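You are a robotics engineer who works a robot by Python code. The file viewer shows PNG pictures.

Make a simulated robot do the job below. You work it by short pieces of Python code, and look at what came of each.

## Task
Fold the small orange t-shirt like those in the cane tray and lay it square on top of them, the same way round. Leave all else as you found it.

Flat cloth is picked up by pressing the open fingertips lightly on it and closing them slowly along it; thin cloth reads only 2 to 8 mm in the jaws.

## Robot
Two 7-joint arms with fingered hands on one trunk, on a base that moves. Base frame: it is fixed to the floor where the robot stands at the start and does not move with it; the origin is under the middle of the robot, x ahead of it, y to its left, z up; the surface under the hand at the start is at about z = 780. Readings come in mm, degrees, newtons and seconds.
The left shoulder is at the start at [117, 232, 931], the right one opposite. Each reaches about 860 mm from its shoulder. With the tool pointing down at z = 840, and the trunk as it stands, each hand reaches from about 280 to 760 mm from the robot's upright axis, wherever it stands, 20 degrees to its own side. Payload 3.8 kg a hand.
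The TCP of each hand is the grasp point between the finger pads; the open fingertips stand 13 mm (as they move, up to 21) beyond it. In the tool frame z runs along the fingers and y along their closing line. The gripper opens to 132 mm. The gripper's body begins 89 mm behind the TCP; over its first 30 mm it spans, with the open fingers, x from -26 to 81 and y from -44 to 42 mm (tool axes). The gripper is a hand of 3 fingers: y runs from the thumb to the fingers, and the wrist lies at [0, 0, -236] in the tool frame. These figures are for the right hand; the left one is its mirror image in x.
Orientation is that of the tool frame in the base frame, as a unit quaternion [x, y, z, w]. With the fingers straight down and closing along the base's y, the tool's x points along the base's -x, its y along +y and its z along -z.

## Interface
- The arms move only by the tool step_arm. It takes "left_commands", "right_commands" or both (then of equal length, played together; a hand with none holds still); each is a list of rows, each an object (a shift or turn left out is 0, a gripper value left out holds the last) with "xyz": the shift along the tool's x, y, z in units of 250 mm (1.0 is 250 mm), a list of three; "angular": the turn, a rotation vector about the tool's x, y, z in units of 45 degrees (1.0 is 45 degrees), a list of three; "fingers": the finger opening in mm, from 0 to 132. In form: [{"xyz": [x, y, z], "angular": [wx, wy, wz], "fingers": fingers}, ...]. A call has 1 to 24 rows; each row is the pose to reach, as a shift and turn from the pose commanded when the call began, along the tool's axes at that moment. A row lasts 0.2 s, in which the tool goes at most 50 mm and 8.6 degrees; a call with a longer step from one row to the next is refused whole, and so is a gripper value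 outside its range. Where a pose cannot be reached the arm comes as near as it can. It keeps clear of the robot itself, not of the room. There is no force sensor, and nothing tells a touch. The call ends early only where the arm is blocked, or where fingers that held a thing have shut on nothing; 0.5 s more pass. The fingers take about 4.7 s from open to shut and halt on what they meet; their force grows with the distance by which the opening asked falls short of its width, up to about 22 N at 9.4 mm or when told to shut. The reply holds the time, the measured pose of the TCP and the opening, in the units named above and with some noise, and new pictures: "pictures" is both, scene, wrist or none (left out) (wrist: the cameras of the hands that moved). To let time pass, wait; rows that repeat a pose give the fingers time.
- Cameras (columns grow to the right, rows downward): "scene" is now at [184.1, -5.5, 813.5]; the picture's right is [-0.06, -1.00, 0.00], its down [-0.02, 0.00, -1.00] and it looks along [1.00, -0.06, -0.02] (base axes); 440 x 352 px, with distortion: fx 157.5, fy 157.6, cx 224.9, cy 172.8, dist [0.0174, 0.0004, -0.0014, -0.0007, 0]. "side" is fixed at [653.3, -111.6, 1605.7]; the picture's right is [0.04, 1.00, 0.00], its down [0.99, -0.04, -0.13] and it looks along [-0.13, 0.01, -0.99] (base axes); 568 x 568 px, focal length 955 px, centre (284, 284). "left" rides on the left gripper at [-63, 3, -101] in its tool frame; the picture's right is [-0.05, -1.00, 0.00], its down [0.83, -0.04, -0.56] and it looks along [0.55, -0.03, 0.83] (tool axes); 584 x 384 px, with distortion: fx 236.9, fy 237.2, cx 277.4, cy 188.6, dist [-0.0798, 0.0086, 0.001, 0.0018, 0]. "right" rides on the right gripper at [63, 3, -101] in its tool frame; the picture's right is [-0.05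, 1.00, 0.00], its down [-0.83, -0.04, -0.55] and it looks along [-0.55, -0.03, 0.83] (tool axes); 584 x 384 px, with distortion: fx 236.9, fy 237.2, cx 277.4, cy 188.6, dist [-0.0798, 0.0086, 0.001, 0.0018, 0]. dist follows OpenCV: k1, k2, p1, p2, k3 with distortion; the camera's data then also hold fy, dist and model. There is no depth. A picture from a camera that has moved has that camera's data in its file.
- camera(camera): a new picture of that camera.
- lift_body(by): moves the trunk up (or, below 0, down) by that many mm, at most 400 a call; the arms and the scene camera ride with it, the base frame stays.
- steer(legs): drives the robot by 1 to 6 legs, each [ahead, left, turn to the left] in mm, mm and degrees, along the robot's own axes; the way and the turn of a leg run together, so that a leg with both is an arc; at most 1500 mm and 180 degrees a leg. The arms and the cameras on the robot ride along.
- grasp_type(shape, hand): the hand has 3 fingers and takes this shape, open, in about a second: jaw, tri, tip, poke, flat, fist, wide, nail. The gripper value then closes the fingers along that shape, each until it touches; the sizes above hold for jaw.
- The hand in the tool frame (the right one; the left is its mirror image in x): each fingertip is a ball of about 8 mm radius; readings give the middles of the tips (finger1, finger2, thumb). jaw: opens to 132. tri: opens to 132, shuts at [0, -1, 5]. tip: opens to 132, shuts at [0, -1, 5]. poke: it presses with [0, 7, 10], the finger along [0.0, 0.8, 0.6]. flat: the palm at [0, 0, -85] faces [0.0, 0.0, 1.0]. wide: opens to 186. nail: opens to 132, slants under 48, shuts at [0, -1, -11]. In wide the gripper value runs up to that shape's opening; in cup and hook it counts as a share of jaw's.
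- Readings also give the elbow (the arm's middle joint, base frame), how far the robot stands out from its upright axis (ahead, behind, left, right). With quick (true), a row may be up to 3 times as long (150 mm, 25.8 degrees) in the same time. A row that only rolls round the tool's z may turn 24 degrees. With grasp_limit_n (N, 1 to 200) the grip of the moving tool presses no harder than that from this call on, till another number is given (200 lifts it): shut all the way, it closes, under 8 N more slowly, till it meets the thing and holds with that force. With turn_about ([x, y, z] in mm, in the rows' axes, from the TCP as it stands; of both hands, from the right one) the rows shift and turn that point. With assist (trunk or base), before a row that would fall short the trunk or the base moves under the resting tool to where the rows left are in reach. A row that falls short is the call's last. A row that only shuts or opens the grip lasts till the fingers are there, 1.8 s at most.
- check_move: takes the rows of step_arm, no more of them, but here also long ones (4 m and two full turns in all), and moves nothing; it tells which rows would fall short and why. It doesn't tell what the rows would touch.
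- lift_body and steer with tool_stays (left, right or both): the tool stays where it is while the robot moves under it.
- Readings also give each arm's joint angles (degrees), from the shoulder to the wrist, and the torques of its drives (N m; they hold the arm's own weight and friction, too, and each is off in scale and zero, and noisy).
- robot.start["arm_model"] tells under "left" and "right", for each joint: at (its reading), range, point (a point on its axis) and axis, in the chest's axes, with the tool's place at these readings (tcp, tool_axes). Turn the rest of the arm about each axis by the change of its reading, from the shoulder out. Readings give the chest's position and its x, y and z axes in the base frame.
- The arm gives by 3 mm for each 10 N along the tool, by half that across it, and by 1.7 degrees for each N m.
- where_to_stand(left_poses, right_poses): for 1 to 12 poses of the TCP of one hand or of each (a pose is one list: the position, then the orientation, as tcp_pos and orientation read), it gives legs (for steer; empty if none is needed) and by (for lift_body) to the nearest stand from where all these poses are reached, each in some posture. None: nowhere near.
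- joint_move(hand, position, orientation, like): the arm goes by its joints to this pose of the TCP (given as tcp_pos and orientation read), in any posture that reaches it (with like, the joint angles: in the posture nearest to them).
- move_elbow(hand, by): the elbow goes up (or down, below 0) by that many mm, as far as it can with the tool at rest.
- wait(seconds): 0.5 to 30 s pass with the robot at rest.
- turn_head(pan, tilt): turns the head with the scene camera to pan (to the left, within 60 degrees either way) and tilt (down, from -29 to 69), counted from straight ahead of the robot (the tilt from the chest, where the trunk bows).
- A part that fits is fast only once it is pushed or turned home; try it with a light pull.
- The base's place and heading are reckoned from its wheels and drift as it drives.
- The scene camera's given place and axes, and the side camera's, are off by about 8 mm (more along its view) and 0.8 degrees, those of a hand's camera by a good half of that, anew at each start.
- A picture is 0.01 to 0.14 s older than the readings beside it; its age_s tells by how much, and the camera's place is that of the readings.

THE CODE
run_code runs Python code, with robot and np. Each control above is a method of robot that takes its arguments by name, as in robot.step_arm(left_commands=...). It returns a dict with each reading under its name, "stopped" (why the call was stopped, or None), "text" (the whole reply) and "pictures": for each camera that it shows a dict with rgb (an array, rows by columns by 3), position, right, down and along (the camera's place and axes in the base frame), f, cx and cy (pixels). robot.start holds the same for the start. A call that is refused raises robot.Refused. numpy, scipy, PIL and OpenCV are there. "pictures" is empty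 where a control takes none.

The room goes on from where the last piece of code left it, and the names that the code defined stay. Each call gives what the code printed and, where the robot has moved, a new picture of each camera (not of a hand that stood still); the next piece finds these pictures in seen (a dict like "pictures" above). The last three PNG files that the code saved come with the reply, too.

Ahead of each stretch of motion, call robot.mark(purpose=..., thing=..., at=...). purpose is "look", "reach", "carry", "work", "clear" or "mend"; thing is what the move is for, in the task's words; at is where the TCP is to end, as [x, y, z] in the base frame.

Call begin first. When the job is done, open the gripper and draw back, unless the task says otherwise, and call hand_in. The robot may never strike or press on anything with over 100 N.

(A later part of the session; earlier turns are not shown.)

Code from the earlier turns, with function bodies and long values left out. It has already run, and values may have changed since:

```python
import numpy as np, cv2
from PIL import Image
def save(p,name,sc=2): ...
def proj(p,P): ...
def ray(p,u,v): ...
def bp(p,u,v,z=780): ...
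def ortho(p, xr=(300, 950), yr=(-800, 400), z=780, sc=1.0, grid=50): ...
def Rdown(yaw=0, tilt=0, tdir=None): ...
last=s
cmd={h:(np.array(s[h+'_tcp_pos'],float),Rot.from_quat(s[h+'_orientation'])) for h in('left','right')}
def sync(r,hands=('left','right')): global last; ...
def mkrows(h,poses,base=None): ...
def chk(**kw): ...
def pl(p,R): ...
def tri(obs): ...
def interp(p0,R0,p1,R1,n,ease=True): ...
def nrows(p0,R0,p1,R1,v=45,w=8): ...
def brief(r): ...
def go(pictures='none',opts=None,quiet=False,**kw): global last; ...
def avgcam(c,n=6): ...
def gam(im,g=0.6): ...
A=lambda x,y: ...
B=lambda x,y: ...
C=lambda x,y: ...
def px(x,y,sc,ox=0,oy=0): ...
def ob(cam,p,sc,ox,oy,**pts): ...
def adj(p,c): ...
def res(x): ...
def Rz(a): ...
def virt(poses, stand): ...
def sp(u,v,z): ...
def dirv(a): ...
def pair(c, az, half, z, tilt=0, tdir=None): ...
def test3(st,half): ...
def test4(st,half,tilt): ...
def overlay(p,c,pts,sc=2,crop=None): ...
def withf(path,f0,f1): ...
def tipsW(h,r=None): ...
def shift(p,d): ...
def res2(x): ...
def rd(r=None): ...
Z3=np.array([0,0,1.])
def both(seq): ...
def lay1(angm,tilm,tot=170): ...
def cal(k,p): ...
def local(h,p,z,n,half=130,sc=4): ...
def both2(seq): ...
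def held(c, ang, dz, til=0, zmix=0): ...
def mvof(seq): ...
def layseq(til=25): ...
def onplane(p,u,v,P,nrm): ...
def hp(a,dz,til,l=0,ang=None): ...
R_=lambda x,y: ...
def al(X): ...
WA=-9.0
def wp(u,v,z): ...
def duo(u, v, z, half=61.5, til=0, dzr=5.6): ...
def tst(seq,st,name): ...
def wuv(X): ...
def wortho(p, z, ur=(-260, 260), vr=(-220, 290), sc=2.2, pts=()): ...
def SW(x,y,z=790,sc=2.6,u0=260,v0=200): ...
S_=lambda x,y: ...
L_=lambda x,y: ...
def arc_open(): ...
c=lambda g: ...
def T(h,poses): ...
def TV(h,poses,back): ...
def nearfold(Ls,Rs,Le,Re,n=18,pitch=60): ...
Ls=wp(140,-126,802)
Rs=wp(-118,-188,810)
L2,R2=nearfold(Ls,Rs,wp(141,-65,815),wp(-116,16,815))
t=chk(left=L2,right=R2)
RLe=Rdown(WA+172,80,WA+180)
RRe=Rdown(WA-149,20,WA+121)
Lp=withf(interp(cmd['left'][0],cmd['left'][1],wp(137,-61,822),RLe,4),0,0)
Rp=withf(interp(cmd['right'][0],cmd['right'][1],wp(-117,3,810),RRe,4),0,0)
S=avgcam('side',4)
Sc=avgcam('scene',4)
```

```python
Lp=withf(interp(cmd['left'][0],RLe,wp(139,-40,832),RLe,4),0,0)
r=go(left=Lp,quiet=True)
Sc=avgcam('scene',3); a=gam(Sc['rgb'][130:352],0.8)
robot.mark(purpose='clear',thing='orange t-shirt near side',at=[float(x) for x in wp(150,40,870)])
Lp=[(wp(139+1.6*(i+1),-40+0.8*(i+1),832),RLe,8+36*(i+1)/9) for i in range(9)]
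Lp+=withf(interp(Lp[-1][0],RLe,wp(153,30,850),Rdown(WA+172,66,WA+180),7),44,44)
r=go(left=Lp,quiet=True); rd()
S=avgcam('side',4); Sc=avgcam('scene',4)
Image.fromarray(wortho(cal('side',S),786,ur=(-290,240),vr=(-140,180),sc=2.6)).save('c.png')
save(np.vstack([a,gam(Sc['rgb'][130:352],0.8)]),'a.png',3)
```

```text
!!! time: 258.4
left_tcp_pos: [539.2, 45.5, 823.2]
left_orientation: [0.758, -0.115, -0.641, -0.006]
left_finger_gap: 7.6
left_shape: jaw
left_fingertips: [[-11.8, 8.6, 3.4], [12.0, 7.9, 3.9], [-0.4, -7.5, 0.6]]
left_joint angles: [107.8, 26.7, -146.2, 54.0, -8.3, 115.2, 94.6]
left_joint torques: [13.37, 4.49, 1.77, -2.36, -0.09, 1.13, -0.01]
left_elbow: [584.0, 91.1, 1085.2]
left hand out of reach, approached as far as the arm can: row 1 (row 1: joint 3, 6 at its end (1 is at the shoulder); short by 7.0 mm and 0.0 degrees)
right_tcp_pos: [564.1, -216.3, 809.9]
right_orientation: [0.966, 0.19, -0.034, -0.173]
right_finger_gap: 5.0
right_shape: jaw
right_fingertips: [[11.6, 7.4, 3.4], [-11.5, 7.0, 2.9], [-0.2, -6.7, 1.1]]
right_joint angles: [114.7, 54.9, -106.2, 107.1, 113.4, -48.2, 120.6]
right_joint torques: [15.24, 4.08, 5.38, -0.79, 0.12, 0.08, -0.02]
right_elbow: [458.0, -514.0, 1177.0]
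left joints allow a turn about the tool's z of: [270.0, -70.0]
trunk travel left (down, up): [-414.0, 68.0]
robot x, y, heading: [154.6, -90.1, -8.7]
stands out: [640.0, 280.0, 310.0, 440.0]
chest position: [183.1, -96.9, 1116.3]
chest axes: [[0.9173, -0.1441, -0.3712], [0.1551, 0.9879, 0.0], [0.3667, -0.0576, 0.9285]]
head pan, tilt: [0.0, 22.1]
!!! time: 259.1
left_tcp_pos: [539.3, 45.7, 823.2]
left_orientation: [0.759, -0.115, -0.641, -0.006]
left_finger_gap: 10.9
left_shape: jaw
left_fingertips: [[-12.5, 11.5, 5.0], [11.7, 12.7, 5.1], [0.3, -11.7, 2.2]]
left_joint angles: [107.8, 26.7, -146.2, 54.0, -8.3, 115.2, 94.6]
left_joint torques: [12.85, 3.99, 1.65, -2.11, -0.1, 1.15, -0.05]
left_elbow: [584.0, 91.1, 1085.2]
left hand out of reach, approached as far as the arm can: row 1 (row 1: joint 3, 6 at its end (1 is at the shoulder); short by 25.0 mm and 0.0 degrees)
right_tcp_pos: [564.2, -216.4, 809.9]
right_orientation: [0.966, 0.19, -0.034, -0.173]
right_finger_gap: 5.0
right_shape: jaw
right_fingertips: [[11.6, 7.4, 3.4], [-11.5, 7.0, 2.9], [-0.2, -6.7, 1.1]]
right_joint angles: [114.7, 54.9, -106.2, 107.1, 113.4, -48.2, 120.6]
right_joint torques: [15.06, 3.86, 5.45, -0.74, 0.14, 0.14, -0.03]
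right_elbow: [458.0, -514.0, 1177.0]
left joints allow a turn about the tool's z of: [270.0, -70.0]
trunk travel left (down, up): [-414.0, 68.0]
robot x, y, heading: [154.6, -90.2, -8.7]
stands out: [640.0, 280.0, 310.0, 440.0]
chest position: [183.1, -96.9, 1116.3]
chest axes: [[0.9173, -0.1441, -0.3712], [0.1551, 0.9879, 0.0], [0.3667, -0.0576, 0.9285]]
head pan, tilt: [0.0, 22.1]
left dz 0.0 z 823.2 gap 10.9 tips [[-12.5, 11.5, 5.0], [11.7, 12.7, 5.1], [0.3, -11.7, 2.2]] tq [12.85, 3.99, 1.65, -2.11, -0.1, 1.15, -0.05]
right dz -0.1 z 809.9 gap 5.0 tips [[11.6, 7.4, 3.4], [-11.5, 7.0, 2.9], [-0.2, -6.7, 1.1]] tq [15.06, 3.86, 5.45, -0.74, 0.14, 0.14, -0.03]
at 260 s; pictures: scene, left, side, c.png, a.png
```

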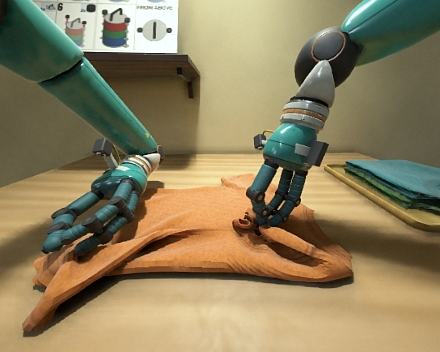

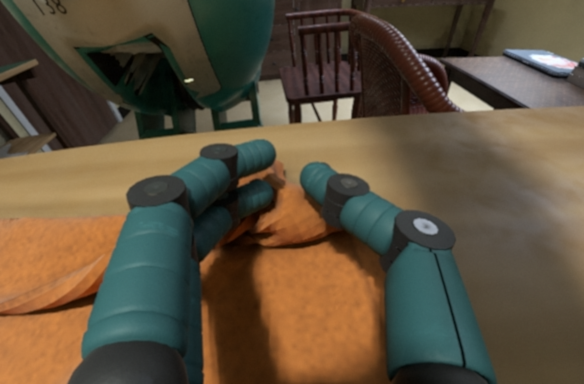

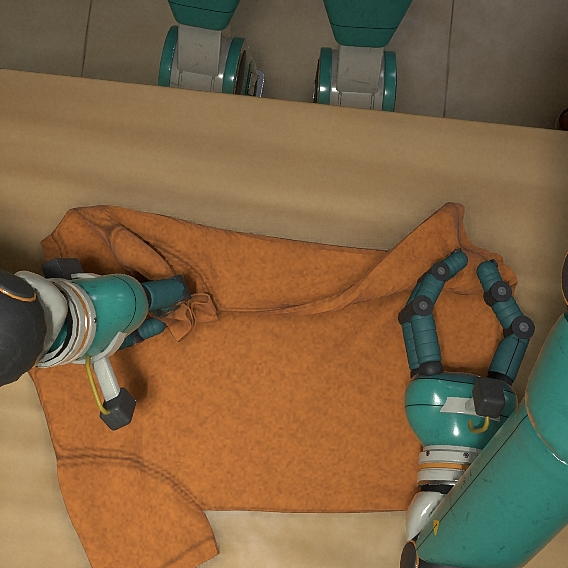

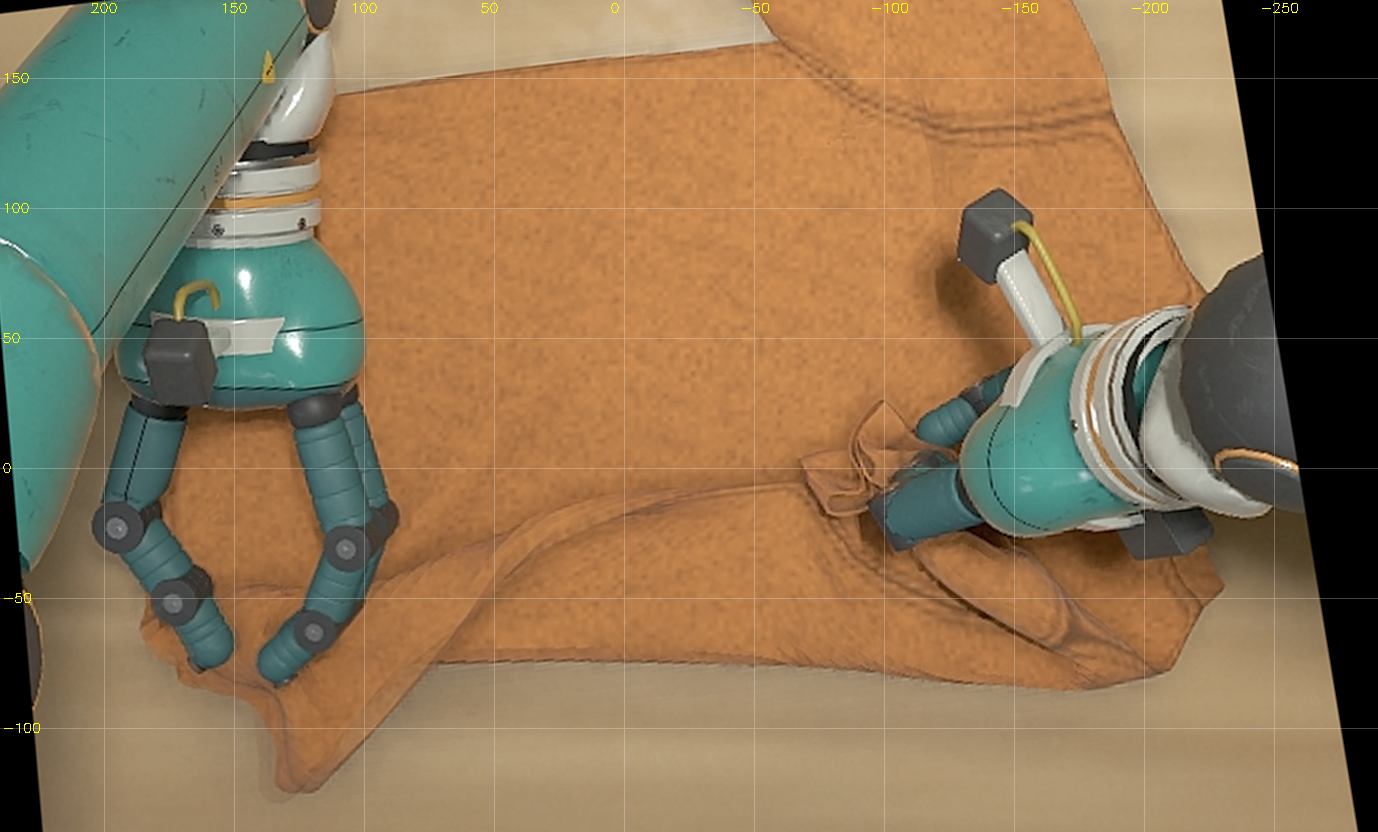

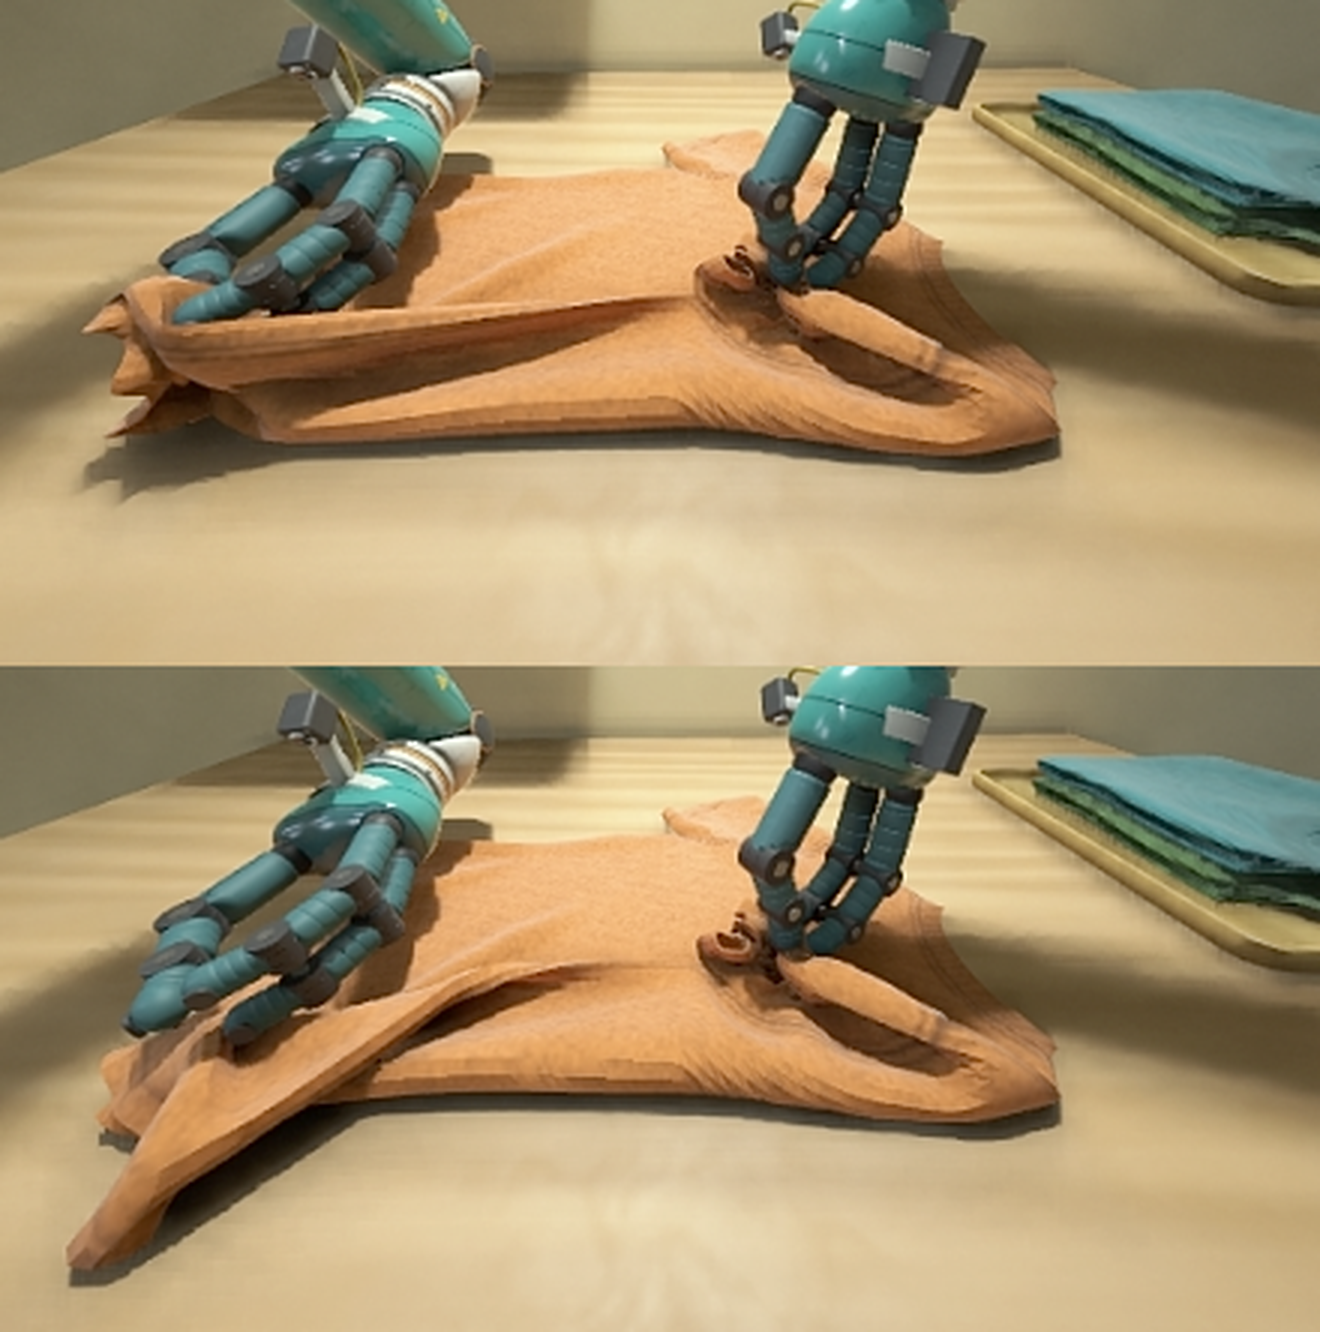

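```python
def run(**kw):
    o={k:kw.pop(k) for k in ('quiet','opts') if k in kw}
    t=chk(**kw)
    if 'every row' not in t: raise RuntimeError(t)
    r=go(quiet=o.get('quiet',True),opts=o.get('opts'),**kw)
    if r['stopped'] or 'out of reach' in r['text']: raise RuntimeError('stopped')
    return r
robot.mark(purpose='mend',thing='orange t-shirt near hem corner',at=[float(x) for x in wp(122,-111,791)])
RHc=Rdown(WA+165)
n=12
p0,R0=cmd['left']
Lp=interp(p0,R0,wp(122,-108,828),RHc,n,ease=False)
Lp=[(q[0]+Z3*22*np.sin(np.pi*(i+1)/n),q[1]) for i,q in enumerate(Lp)]
r=run(left=withf(Lp,14,36),quiet=False)
Lc=avgcam('left',5); Sc=avgcam('scene',5)
Image.fromarray(wortho(cal('left',Lc),788,ur=(30,220),vr=(-170,20),sc=5,pts=tipsW('left'))).save('b.png')
save(gam(Lc['rgb'],0.7),'a.png',2)
save(gam(Sc['rgb'][190:352,0:240],0.8),'c.png',5)
```

```text
t 262.6 stopped None
left [492.5, 37.3, 828.9] cmd [492.4  37.4 828. ] gap 35.3 q [132.0, 67.3, -125.8, 142.6, -98.9, 51.7, 171.8] elb [528.9, 267.1, 1252.8]
right [563.8, -216.2, 810.7] cmd [ 564.7 -216.   810. ] gap 5.0 q [114.8, 55.0, -106.2, 107.2, 113.4, -48.2, 120.7] elb [457.0, -514.9, 1178.0]
chest [183.0, -96.8, 1116.4] base [154.6, -90.1, -8.7]
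["left joints allow a turn about the tool's z of: [350.0, 0.0]"]
at 263 s; pictures: scene, left, side, b.png, a.png, c.png
```

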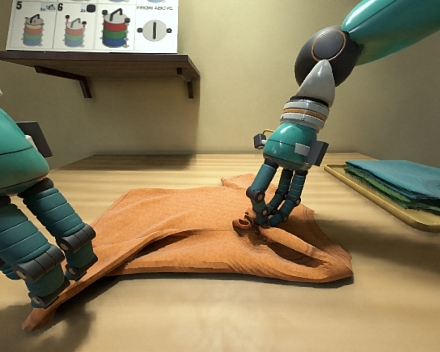

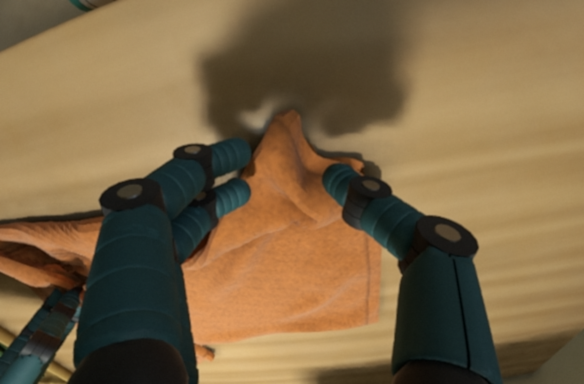

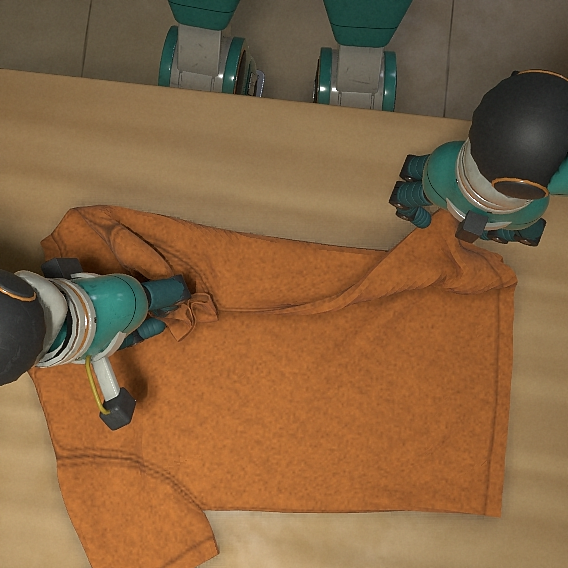

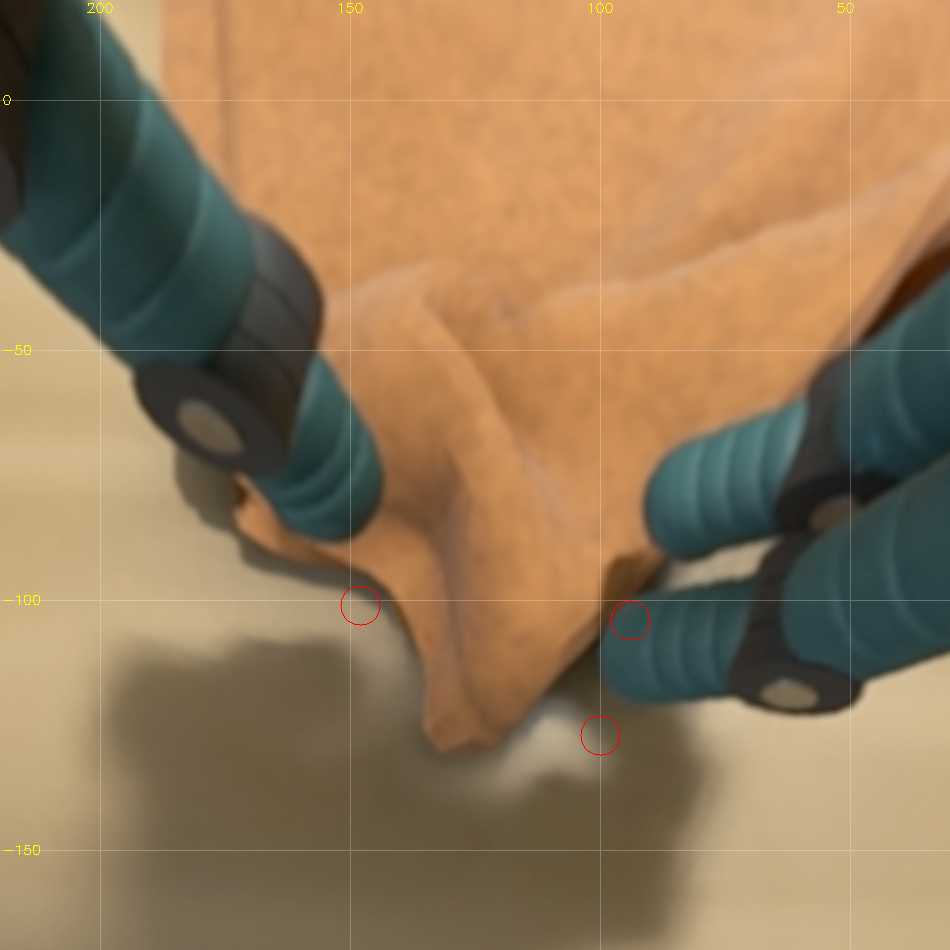

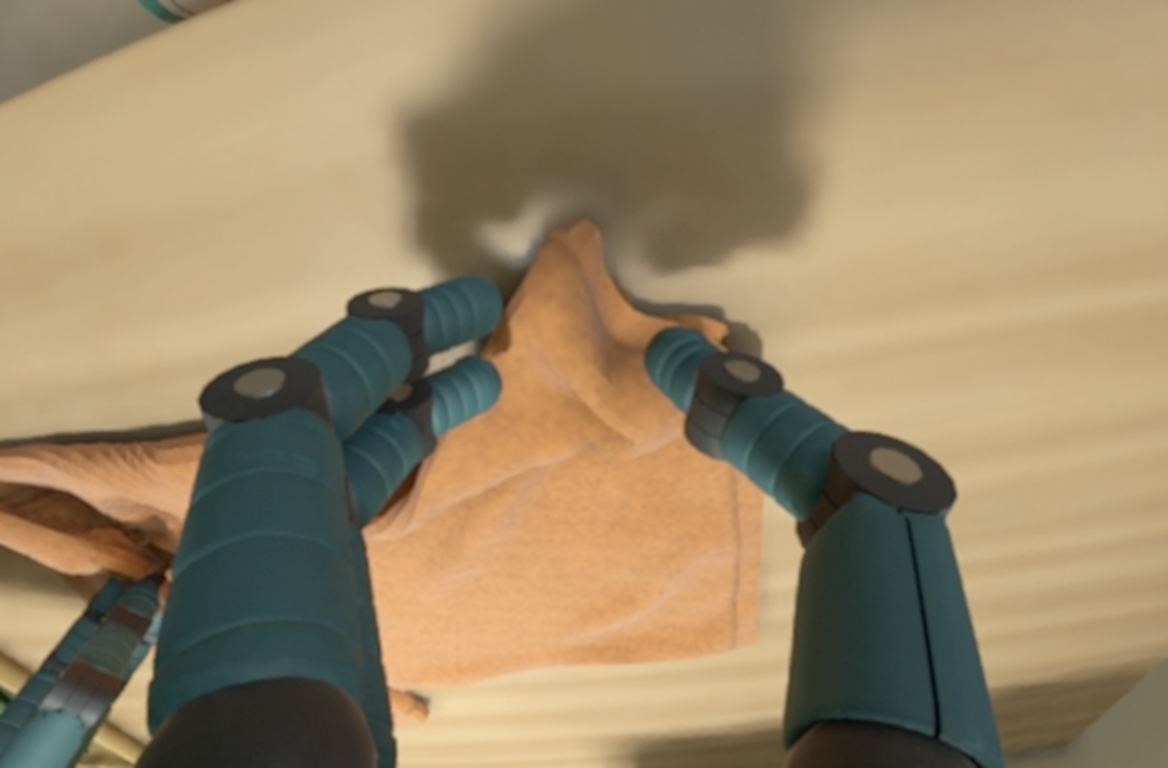

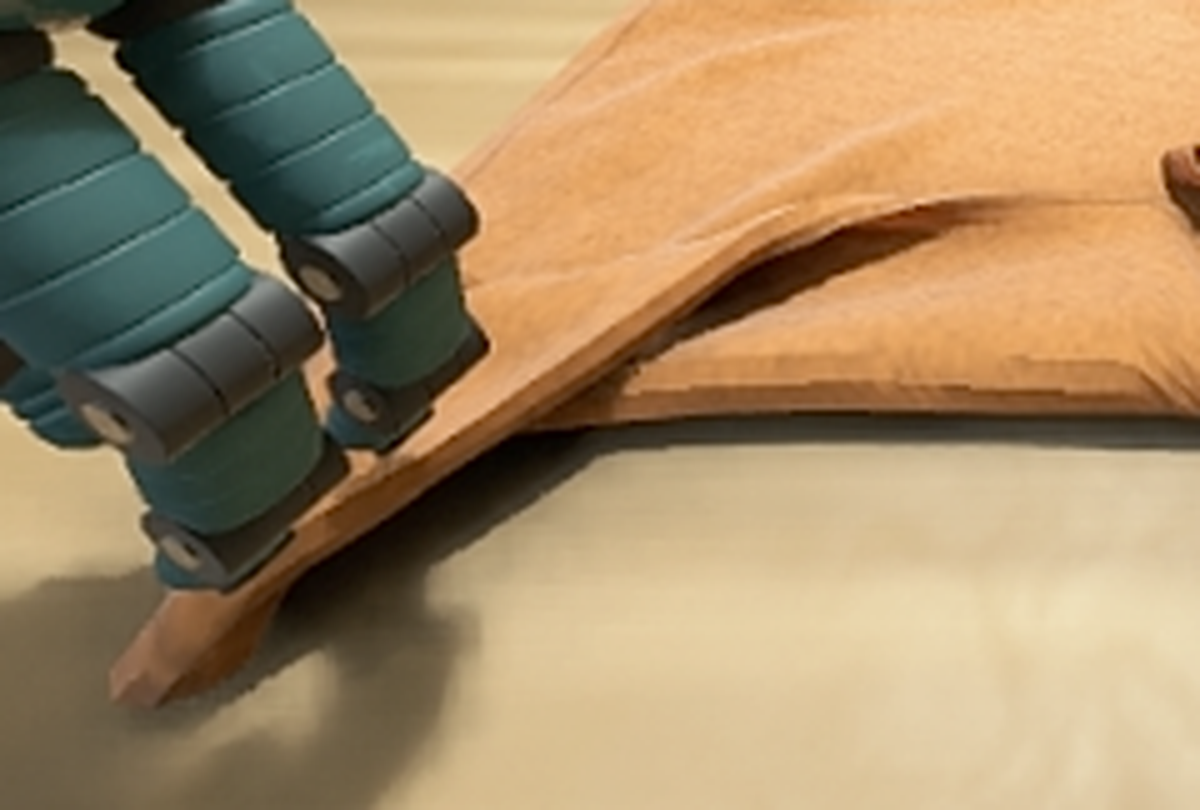

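```python
RHc=Rdown(WA+160); pp=wp(123,-114,789.3)
path=interp(cmd['left'][0],cmd['left'][1],wp(123,-114,800),RHc,3)+interp(wp(123,-114,800),RHc,pp,RHc,2)+[(pp,RHc)]
r=run(left=withf(path,36,36)); rd()
r=run(left=[(pp,RHc,f) for f in list(np.linspace(32,0,9))+[0,0]]); rd()
Lc=avgcam('left',3); save(gam(Lc['rgb'],0.7),'a.png',2)
```

```text
left dz 2.9 z 792.2 gap 35.8 tips [[-12.3, 26.4, 5.1], [11.2, 25.8, 4.9], [-0.4, -27.6, 3.8]] tq [7.28, 1.65, 3.74, 1.31, -0.11, -0.15, -0.04]
right dz -0.1 z 809.9 gap 5.0 tips [[11.6, 7.4, 3.4], [-11.5, 7.0, 2.9], [-0.2, -6.7, 1.1]] tq [15.64, 3.94, 5.69, -0.4, 0.17, 0.12, 0.02]
left dz 0.7 z 790.0 gap 7.3 tips [[-12.3, 6.7, 3.1], [11.9, 7.1, 3.4], [-0.6, -6.1, 1.1]] tq [8.51, 2.22, 5.07, 1.18, -0.17, 0.04, 0.0]
right dz 0.4 z 810.4 gap 5.0 tips [[11.6, 7.4, 3.4], [-11.5, 7.0, 2.9], [-0.2, -6.7, 1.1]] tq [15.16, 3.47, 5.58, -0.73, 0.17, 0.19, -0.02]
at 267 s; pictures: scene, left, side, a.png
```

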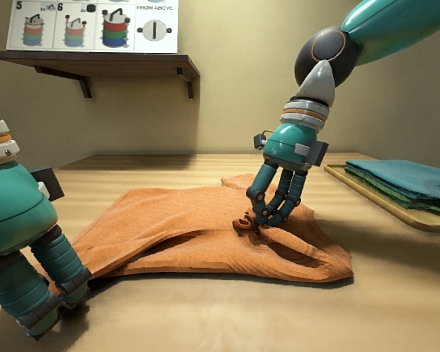

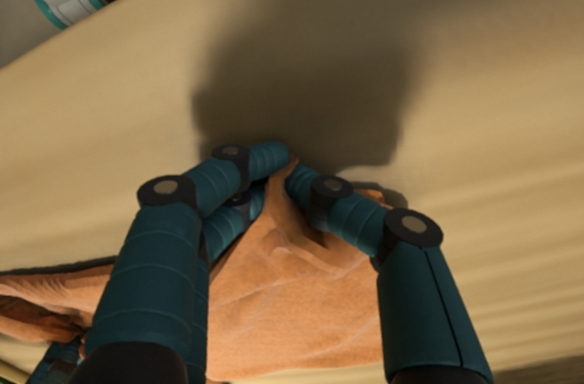

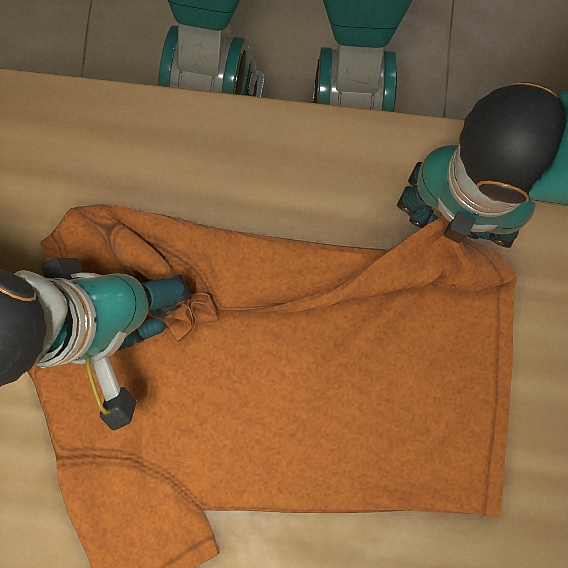

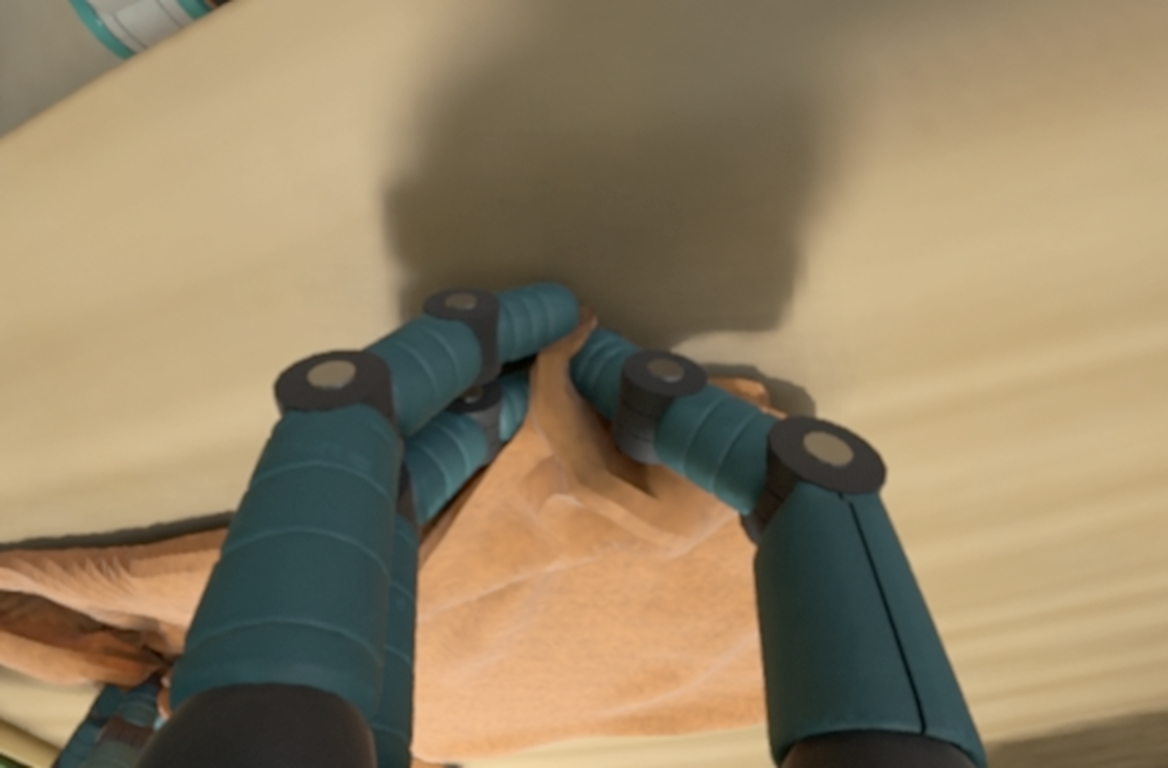

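```python
robot.mark(purpose='work',thing='orange t-shirt near hem corner',at=[float(x) for x in wp(176,-28,804)])
n=7
Lp=interp(cmd['left'][0],RHc,wp(157,-108,845),Rdown(WA+115,22,WA+160),n,ease=False)
Lp=[(np.array([q[0][0],q[0][1],789.3+55.7*np.sin(np.pi/2*(i+1)/n)]),q[1],0) for i,q in enumerate(Lp)]
r=run(left=Lp); rd()
S=avgcam('side',4); Sc=avgcam('scene',4)
Image.fromarray(wortho(cal('side',S),786,ur=(-290,240),vr=(-160,180),sc=2.4)).save('c.png')
save(gam(Sc['rgb'][130:352],0.8),'a.png',3)
```

```text
left dz 1.1 z 846.1 gap 6.7 tips [[-12.3, 6.7, 3.1], [11.9, 7.1, 3.4], [-0.6, -6.1, 1.1]] tq [9.77, 1.0, 5.32, 0.59, 0.08, 0.52, 0.04]
right dz 0.1 z 810.1 gap 5.0 tips [[11.6, 7.4, 3.4], [-11.5, 7.0, 2.9], [-0.2, -6.7, 1.1]] tq [14.93, 3.42, 5.42, -0.91, 0.1, 0.08, -0.06]
at 269 s; pictures: scene, left, side, c.png, a.png
```

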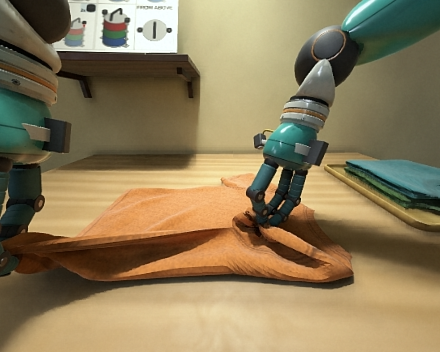

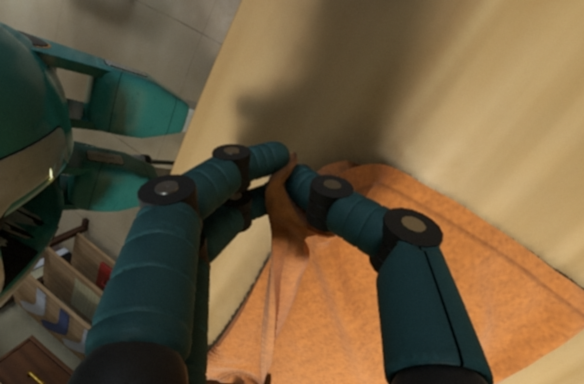

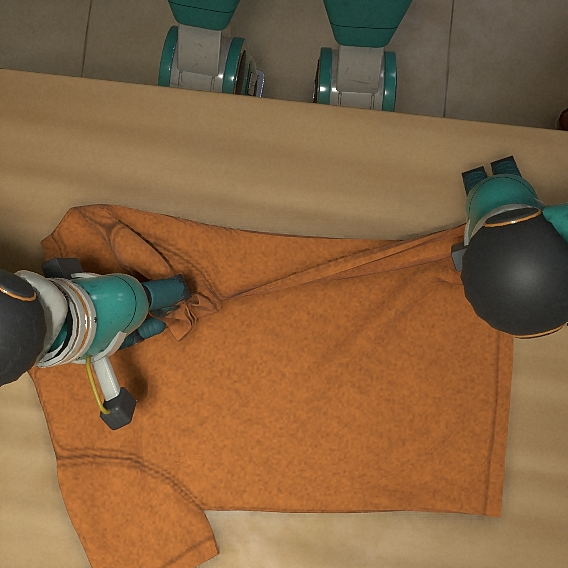

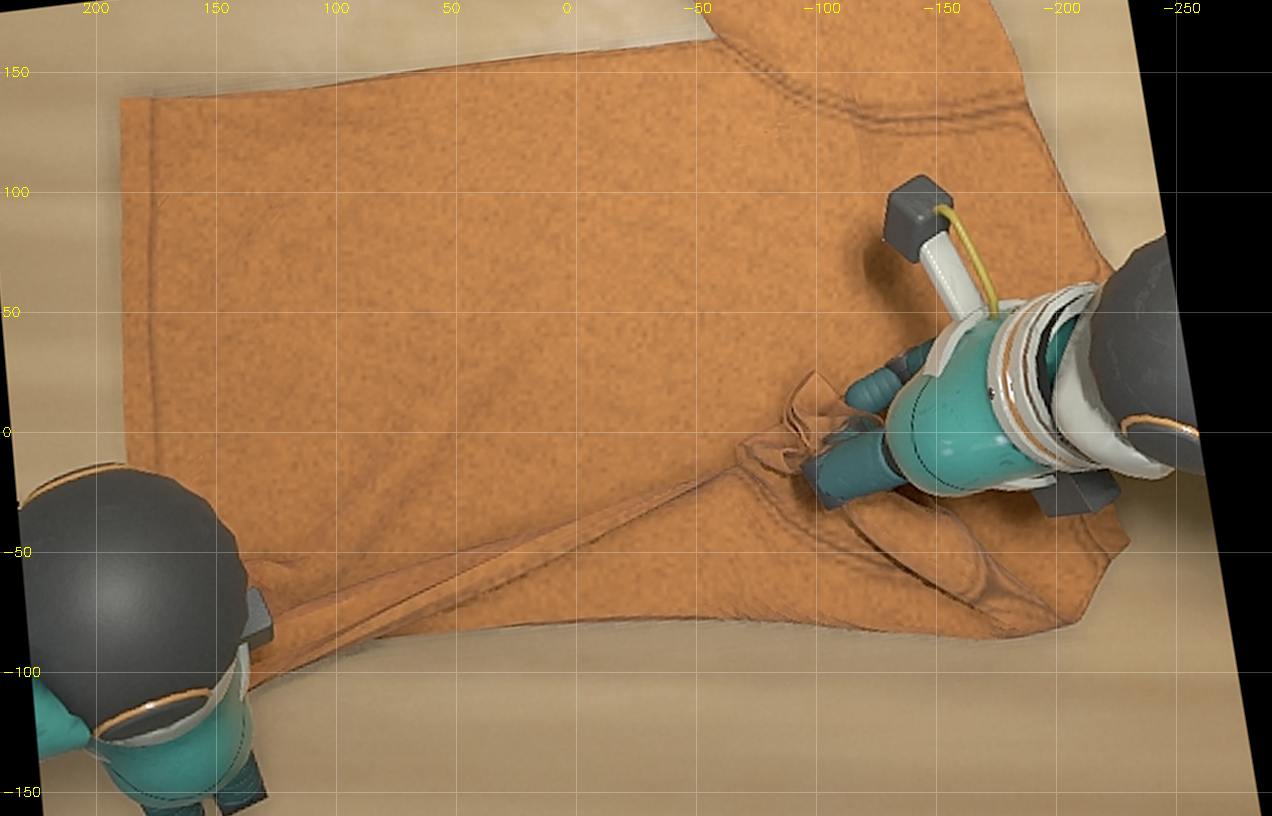

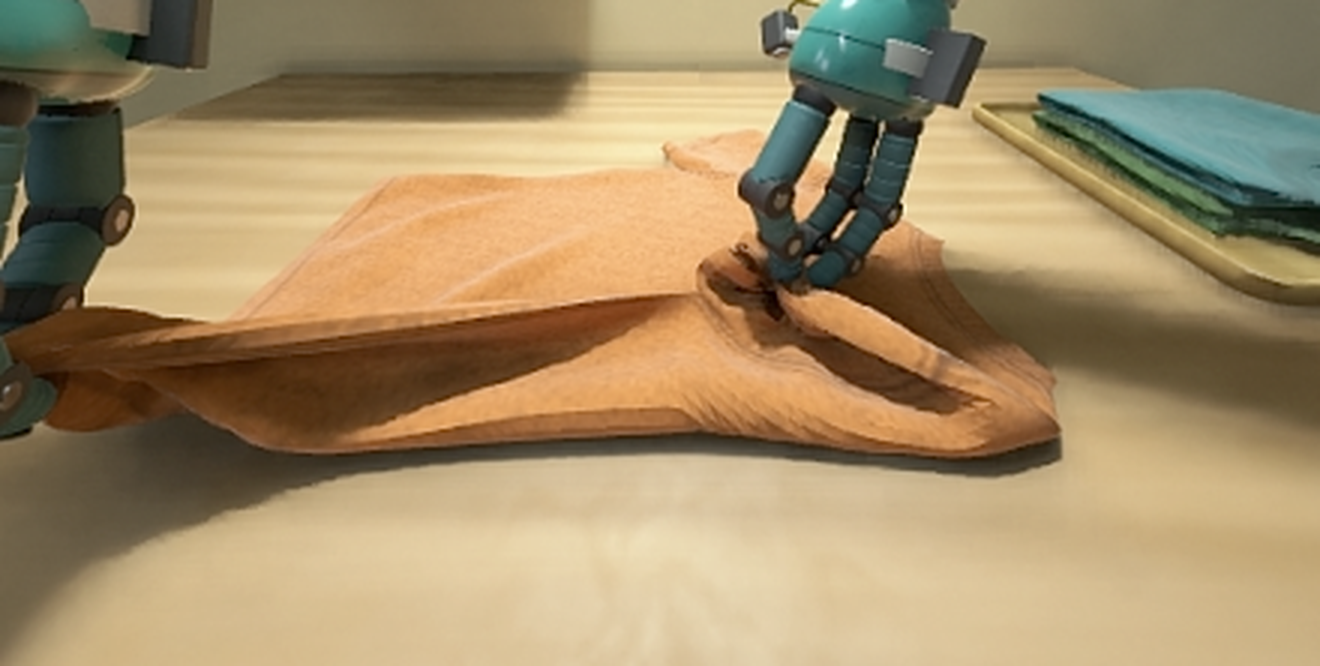

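```python
n=11
p0,R0=cmd['left']; p1=wp(174,-26,805); R1_=Rdown(WA+42,14,WA+200)
Lp=interp(p0,R0,p1,R1_,n,ease=False)
out=[]
for i,q in enumerate(Lp):
    t=(i+1)/n; e=0.5*t+0.5*(3*t*t-2*t**3)
    p=p0*(1-e)+p1*e; p[2]=p0[2]+(p1[2]-p0[2])*e**1.8
    out.append((p,q[1],0))
r=run(left=out); rd()
S=avgcam('side',4); Sc=avgcam('scene',4); Lc=avgcam('left',3)
Image.fromarray(wortho(cal('side',S),786,ur=(-290,240),vr=(-160,180),sc=2.4)).save('c.png')
save(gam(Sc['rgb'][130:352],0.8),'a.png',3); save(gam(Lc['rgb'],0.7),'b.png',2)
```

```text
left dz -0.1 z 804.9 gap 6.4 tips [[-12.3, 6.7, 3.1], [12.4, 5.7, 3.3], [-0.6, -6.1, 1.1]] tq [9.0, 3.53, 6.78, -0.07, -0.15, 0.19, -0.03]
right dz 0.0 z 810.0 gap 5.0 tips [[11.6, 7.4, 3.4], [-11.5, 7.0, 2.9], [-0.2, -6.7, 1.1]] tq [15.0, 3.41, 5.47, -0.84, 0.15, 0.08, -0.03]
at 274 s; pictures: scene, left, side, c.png, a.png, b.png
```

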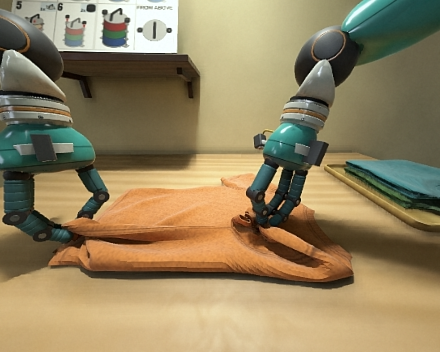

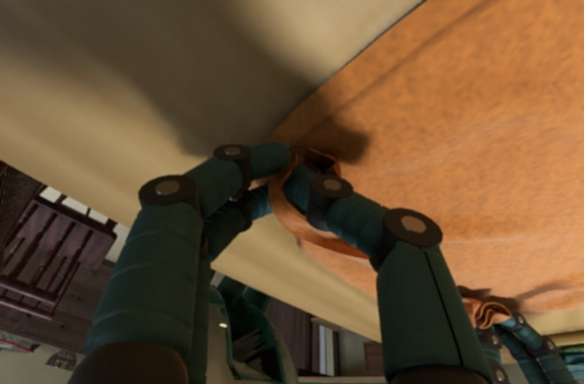

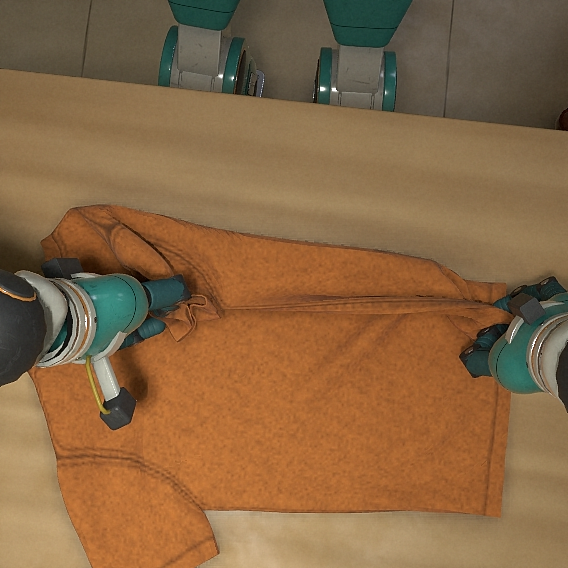

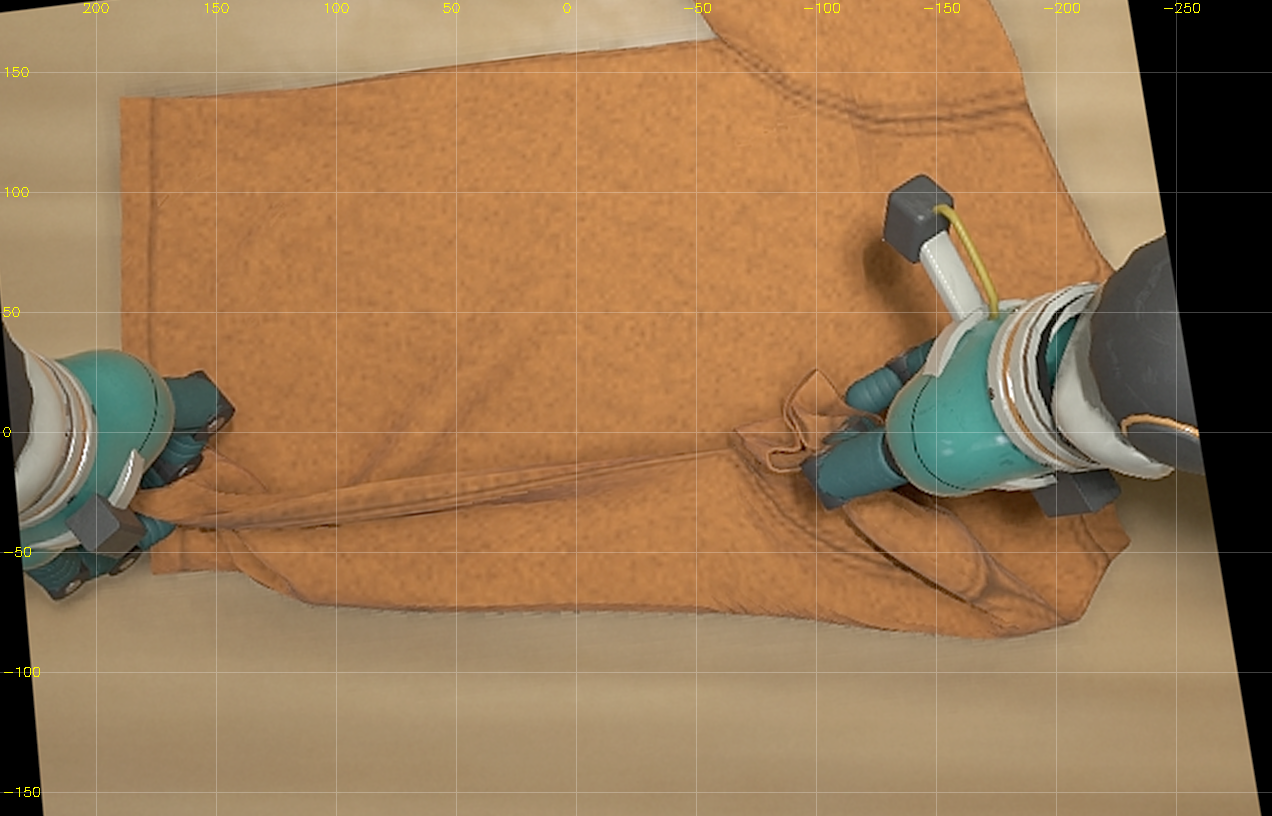

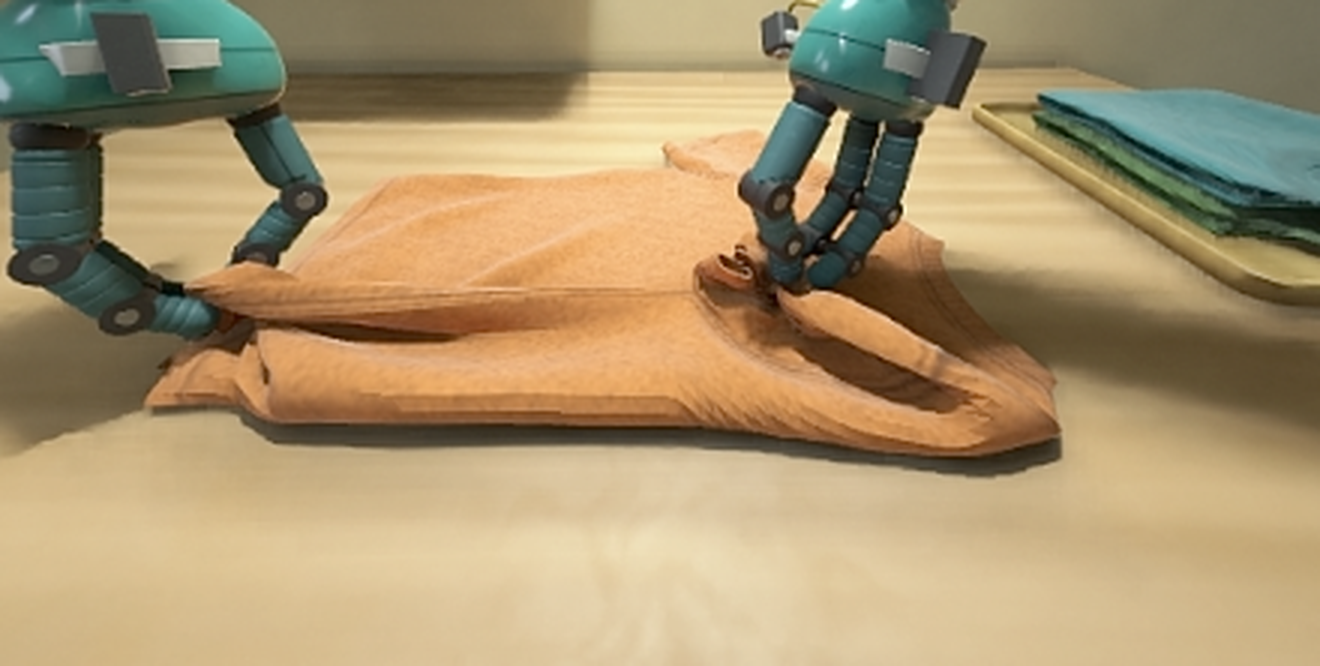

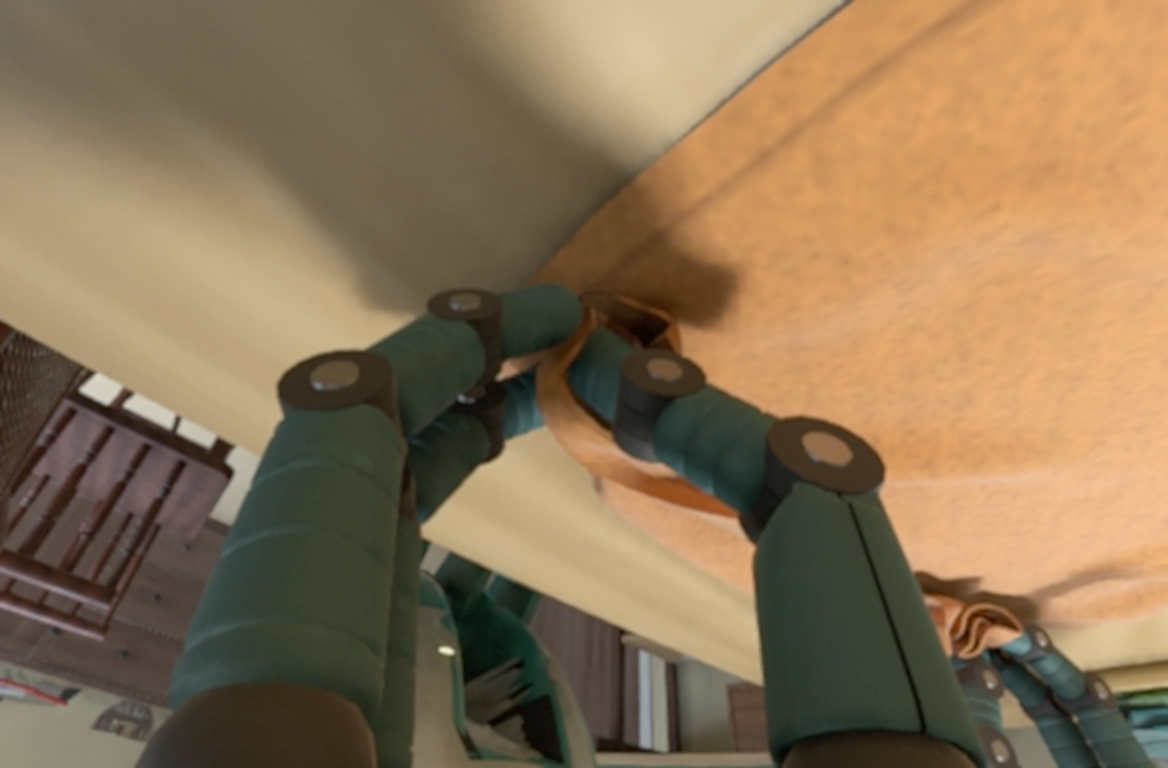

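```python
robot.mark(purpose='clear',thing='orange t-shirt near side',at=[float(x) for x in wp(-160,50,850)])
pL,RL0=cmd['left']; pR,RR0=cmd['right']
dL=dirv(WA-48)      # toward the left thumb
dR=dirv(WA-59)      # toward the right fingers (the sleeve's top edge)
n=8
RLv=Rdown(WA+42); RRv=Rdown(WA-149)
Lp=[(q[0],q[1],8+28*(i+1)/n) for i,q in enumerate(interp(pL,RL0,pL+dL*14,RLv,n,ease=False))]
Rp=[(q[0],q[1],7+33*(i+1)/n) for i,q in enumerate(interp(pR,RR0,pR+dR*16-Z3*2,RRv,n,ease=False))]
Lp+=[Lp[-1]]; Rp+=[Rp[-1]]
a,b=Lp[-1][0],Rp[-1][0]
for s,z in zip((8,18,29,40,50,58,64),(0,0,0,1,5,16,34)):
    Lp.append((a+dirv(WA-5)*s+Z3*z,RLv,36)); Rp.append((b+dR*s*0.95+Z3*z,RRv,40))
r=run(left=Lp,right=Rp); rd()
S=avgcam('side',4); Sc=avgcam('scene',4); Lc=avgcam('left',3); Rc=avgcam('right',3)
Image.fromarray(wortho(cal('side',S),786,ur=(-290,240),vr=(-160,230),sc=2.4)).save('c.png')
save(gam(Sc['rgb'][130:352],0.8),'a.png',3)
```

```text
left dz 0.2 z 839.2 gap 36.1 tips [[-12.0, 25.9, 4.8], [11.2, 25.7, 5.4], [0.3, -27.0, 3.4]] tq [10.26, 2.97, 7.66, -0.01, -0.16, 0.18, 0.03]
right dz -0.2 z 841.8 gap 39.8 tips [[11.3, 28.4, 4.6], [-12.1, 27.8, 4.7], [-0.2, -29.2, 4.5]] tq [15.64, 3.13, 5.38, -1.93, 0.07, -0.04, -0.06]
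at 278 s; pictures: scene, right, left, side, c.png, a.png
```

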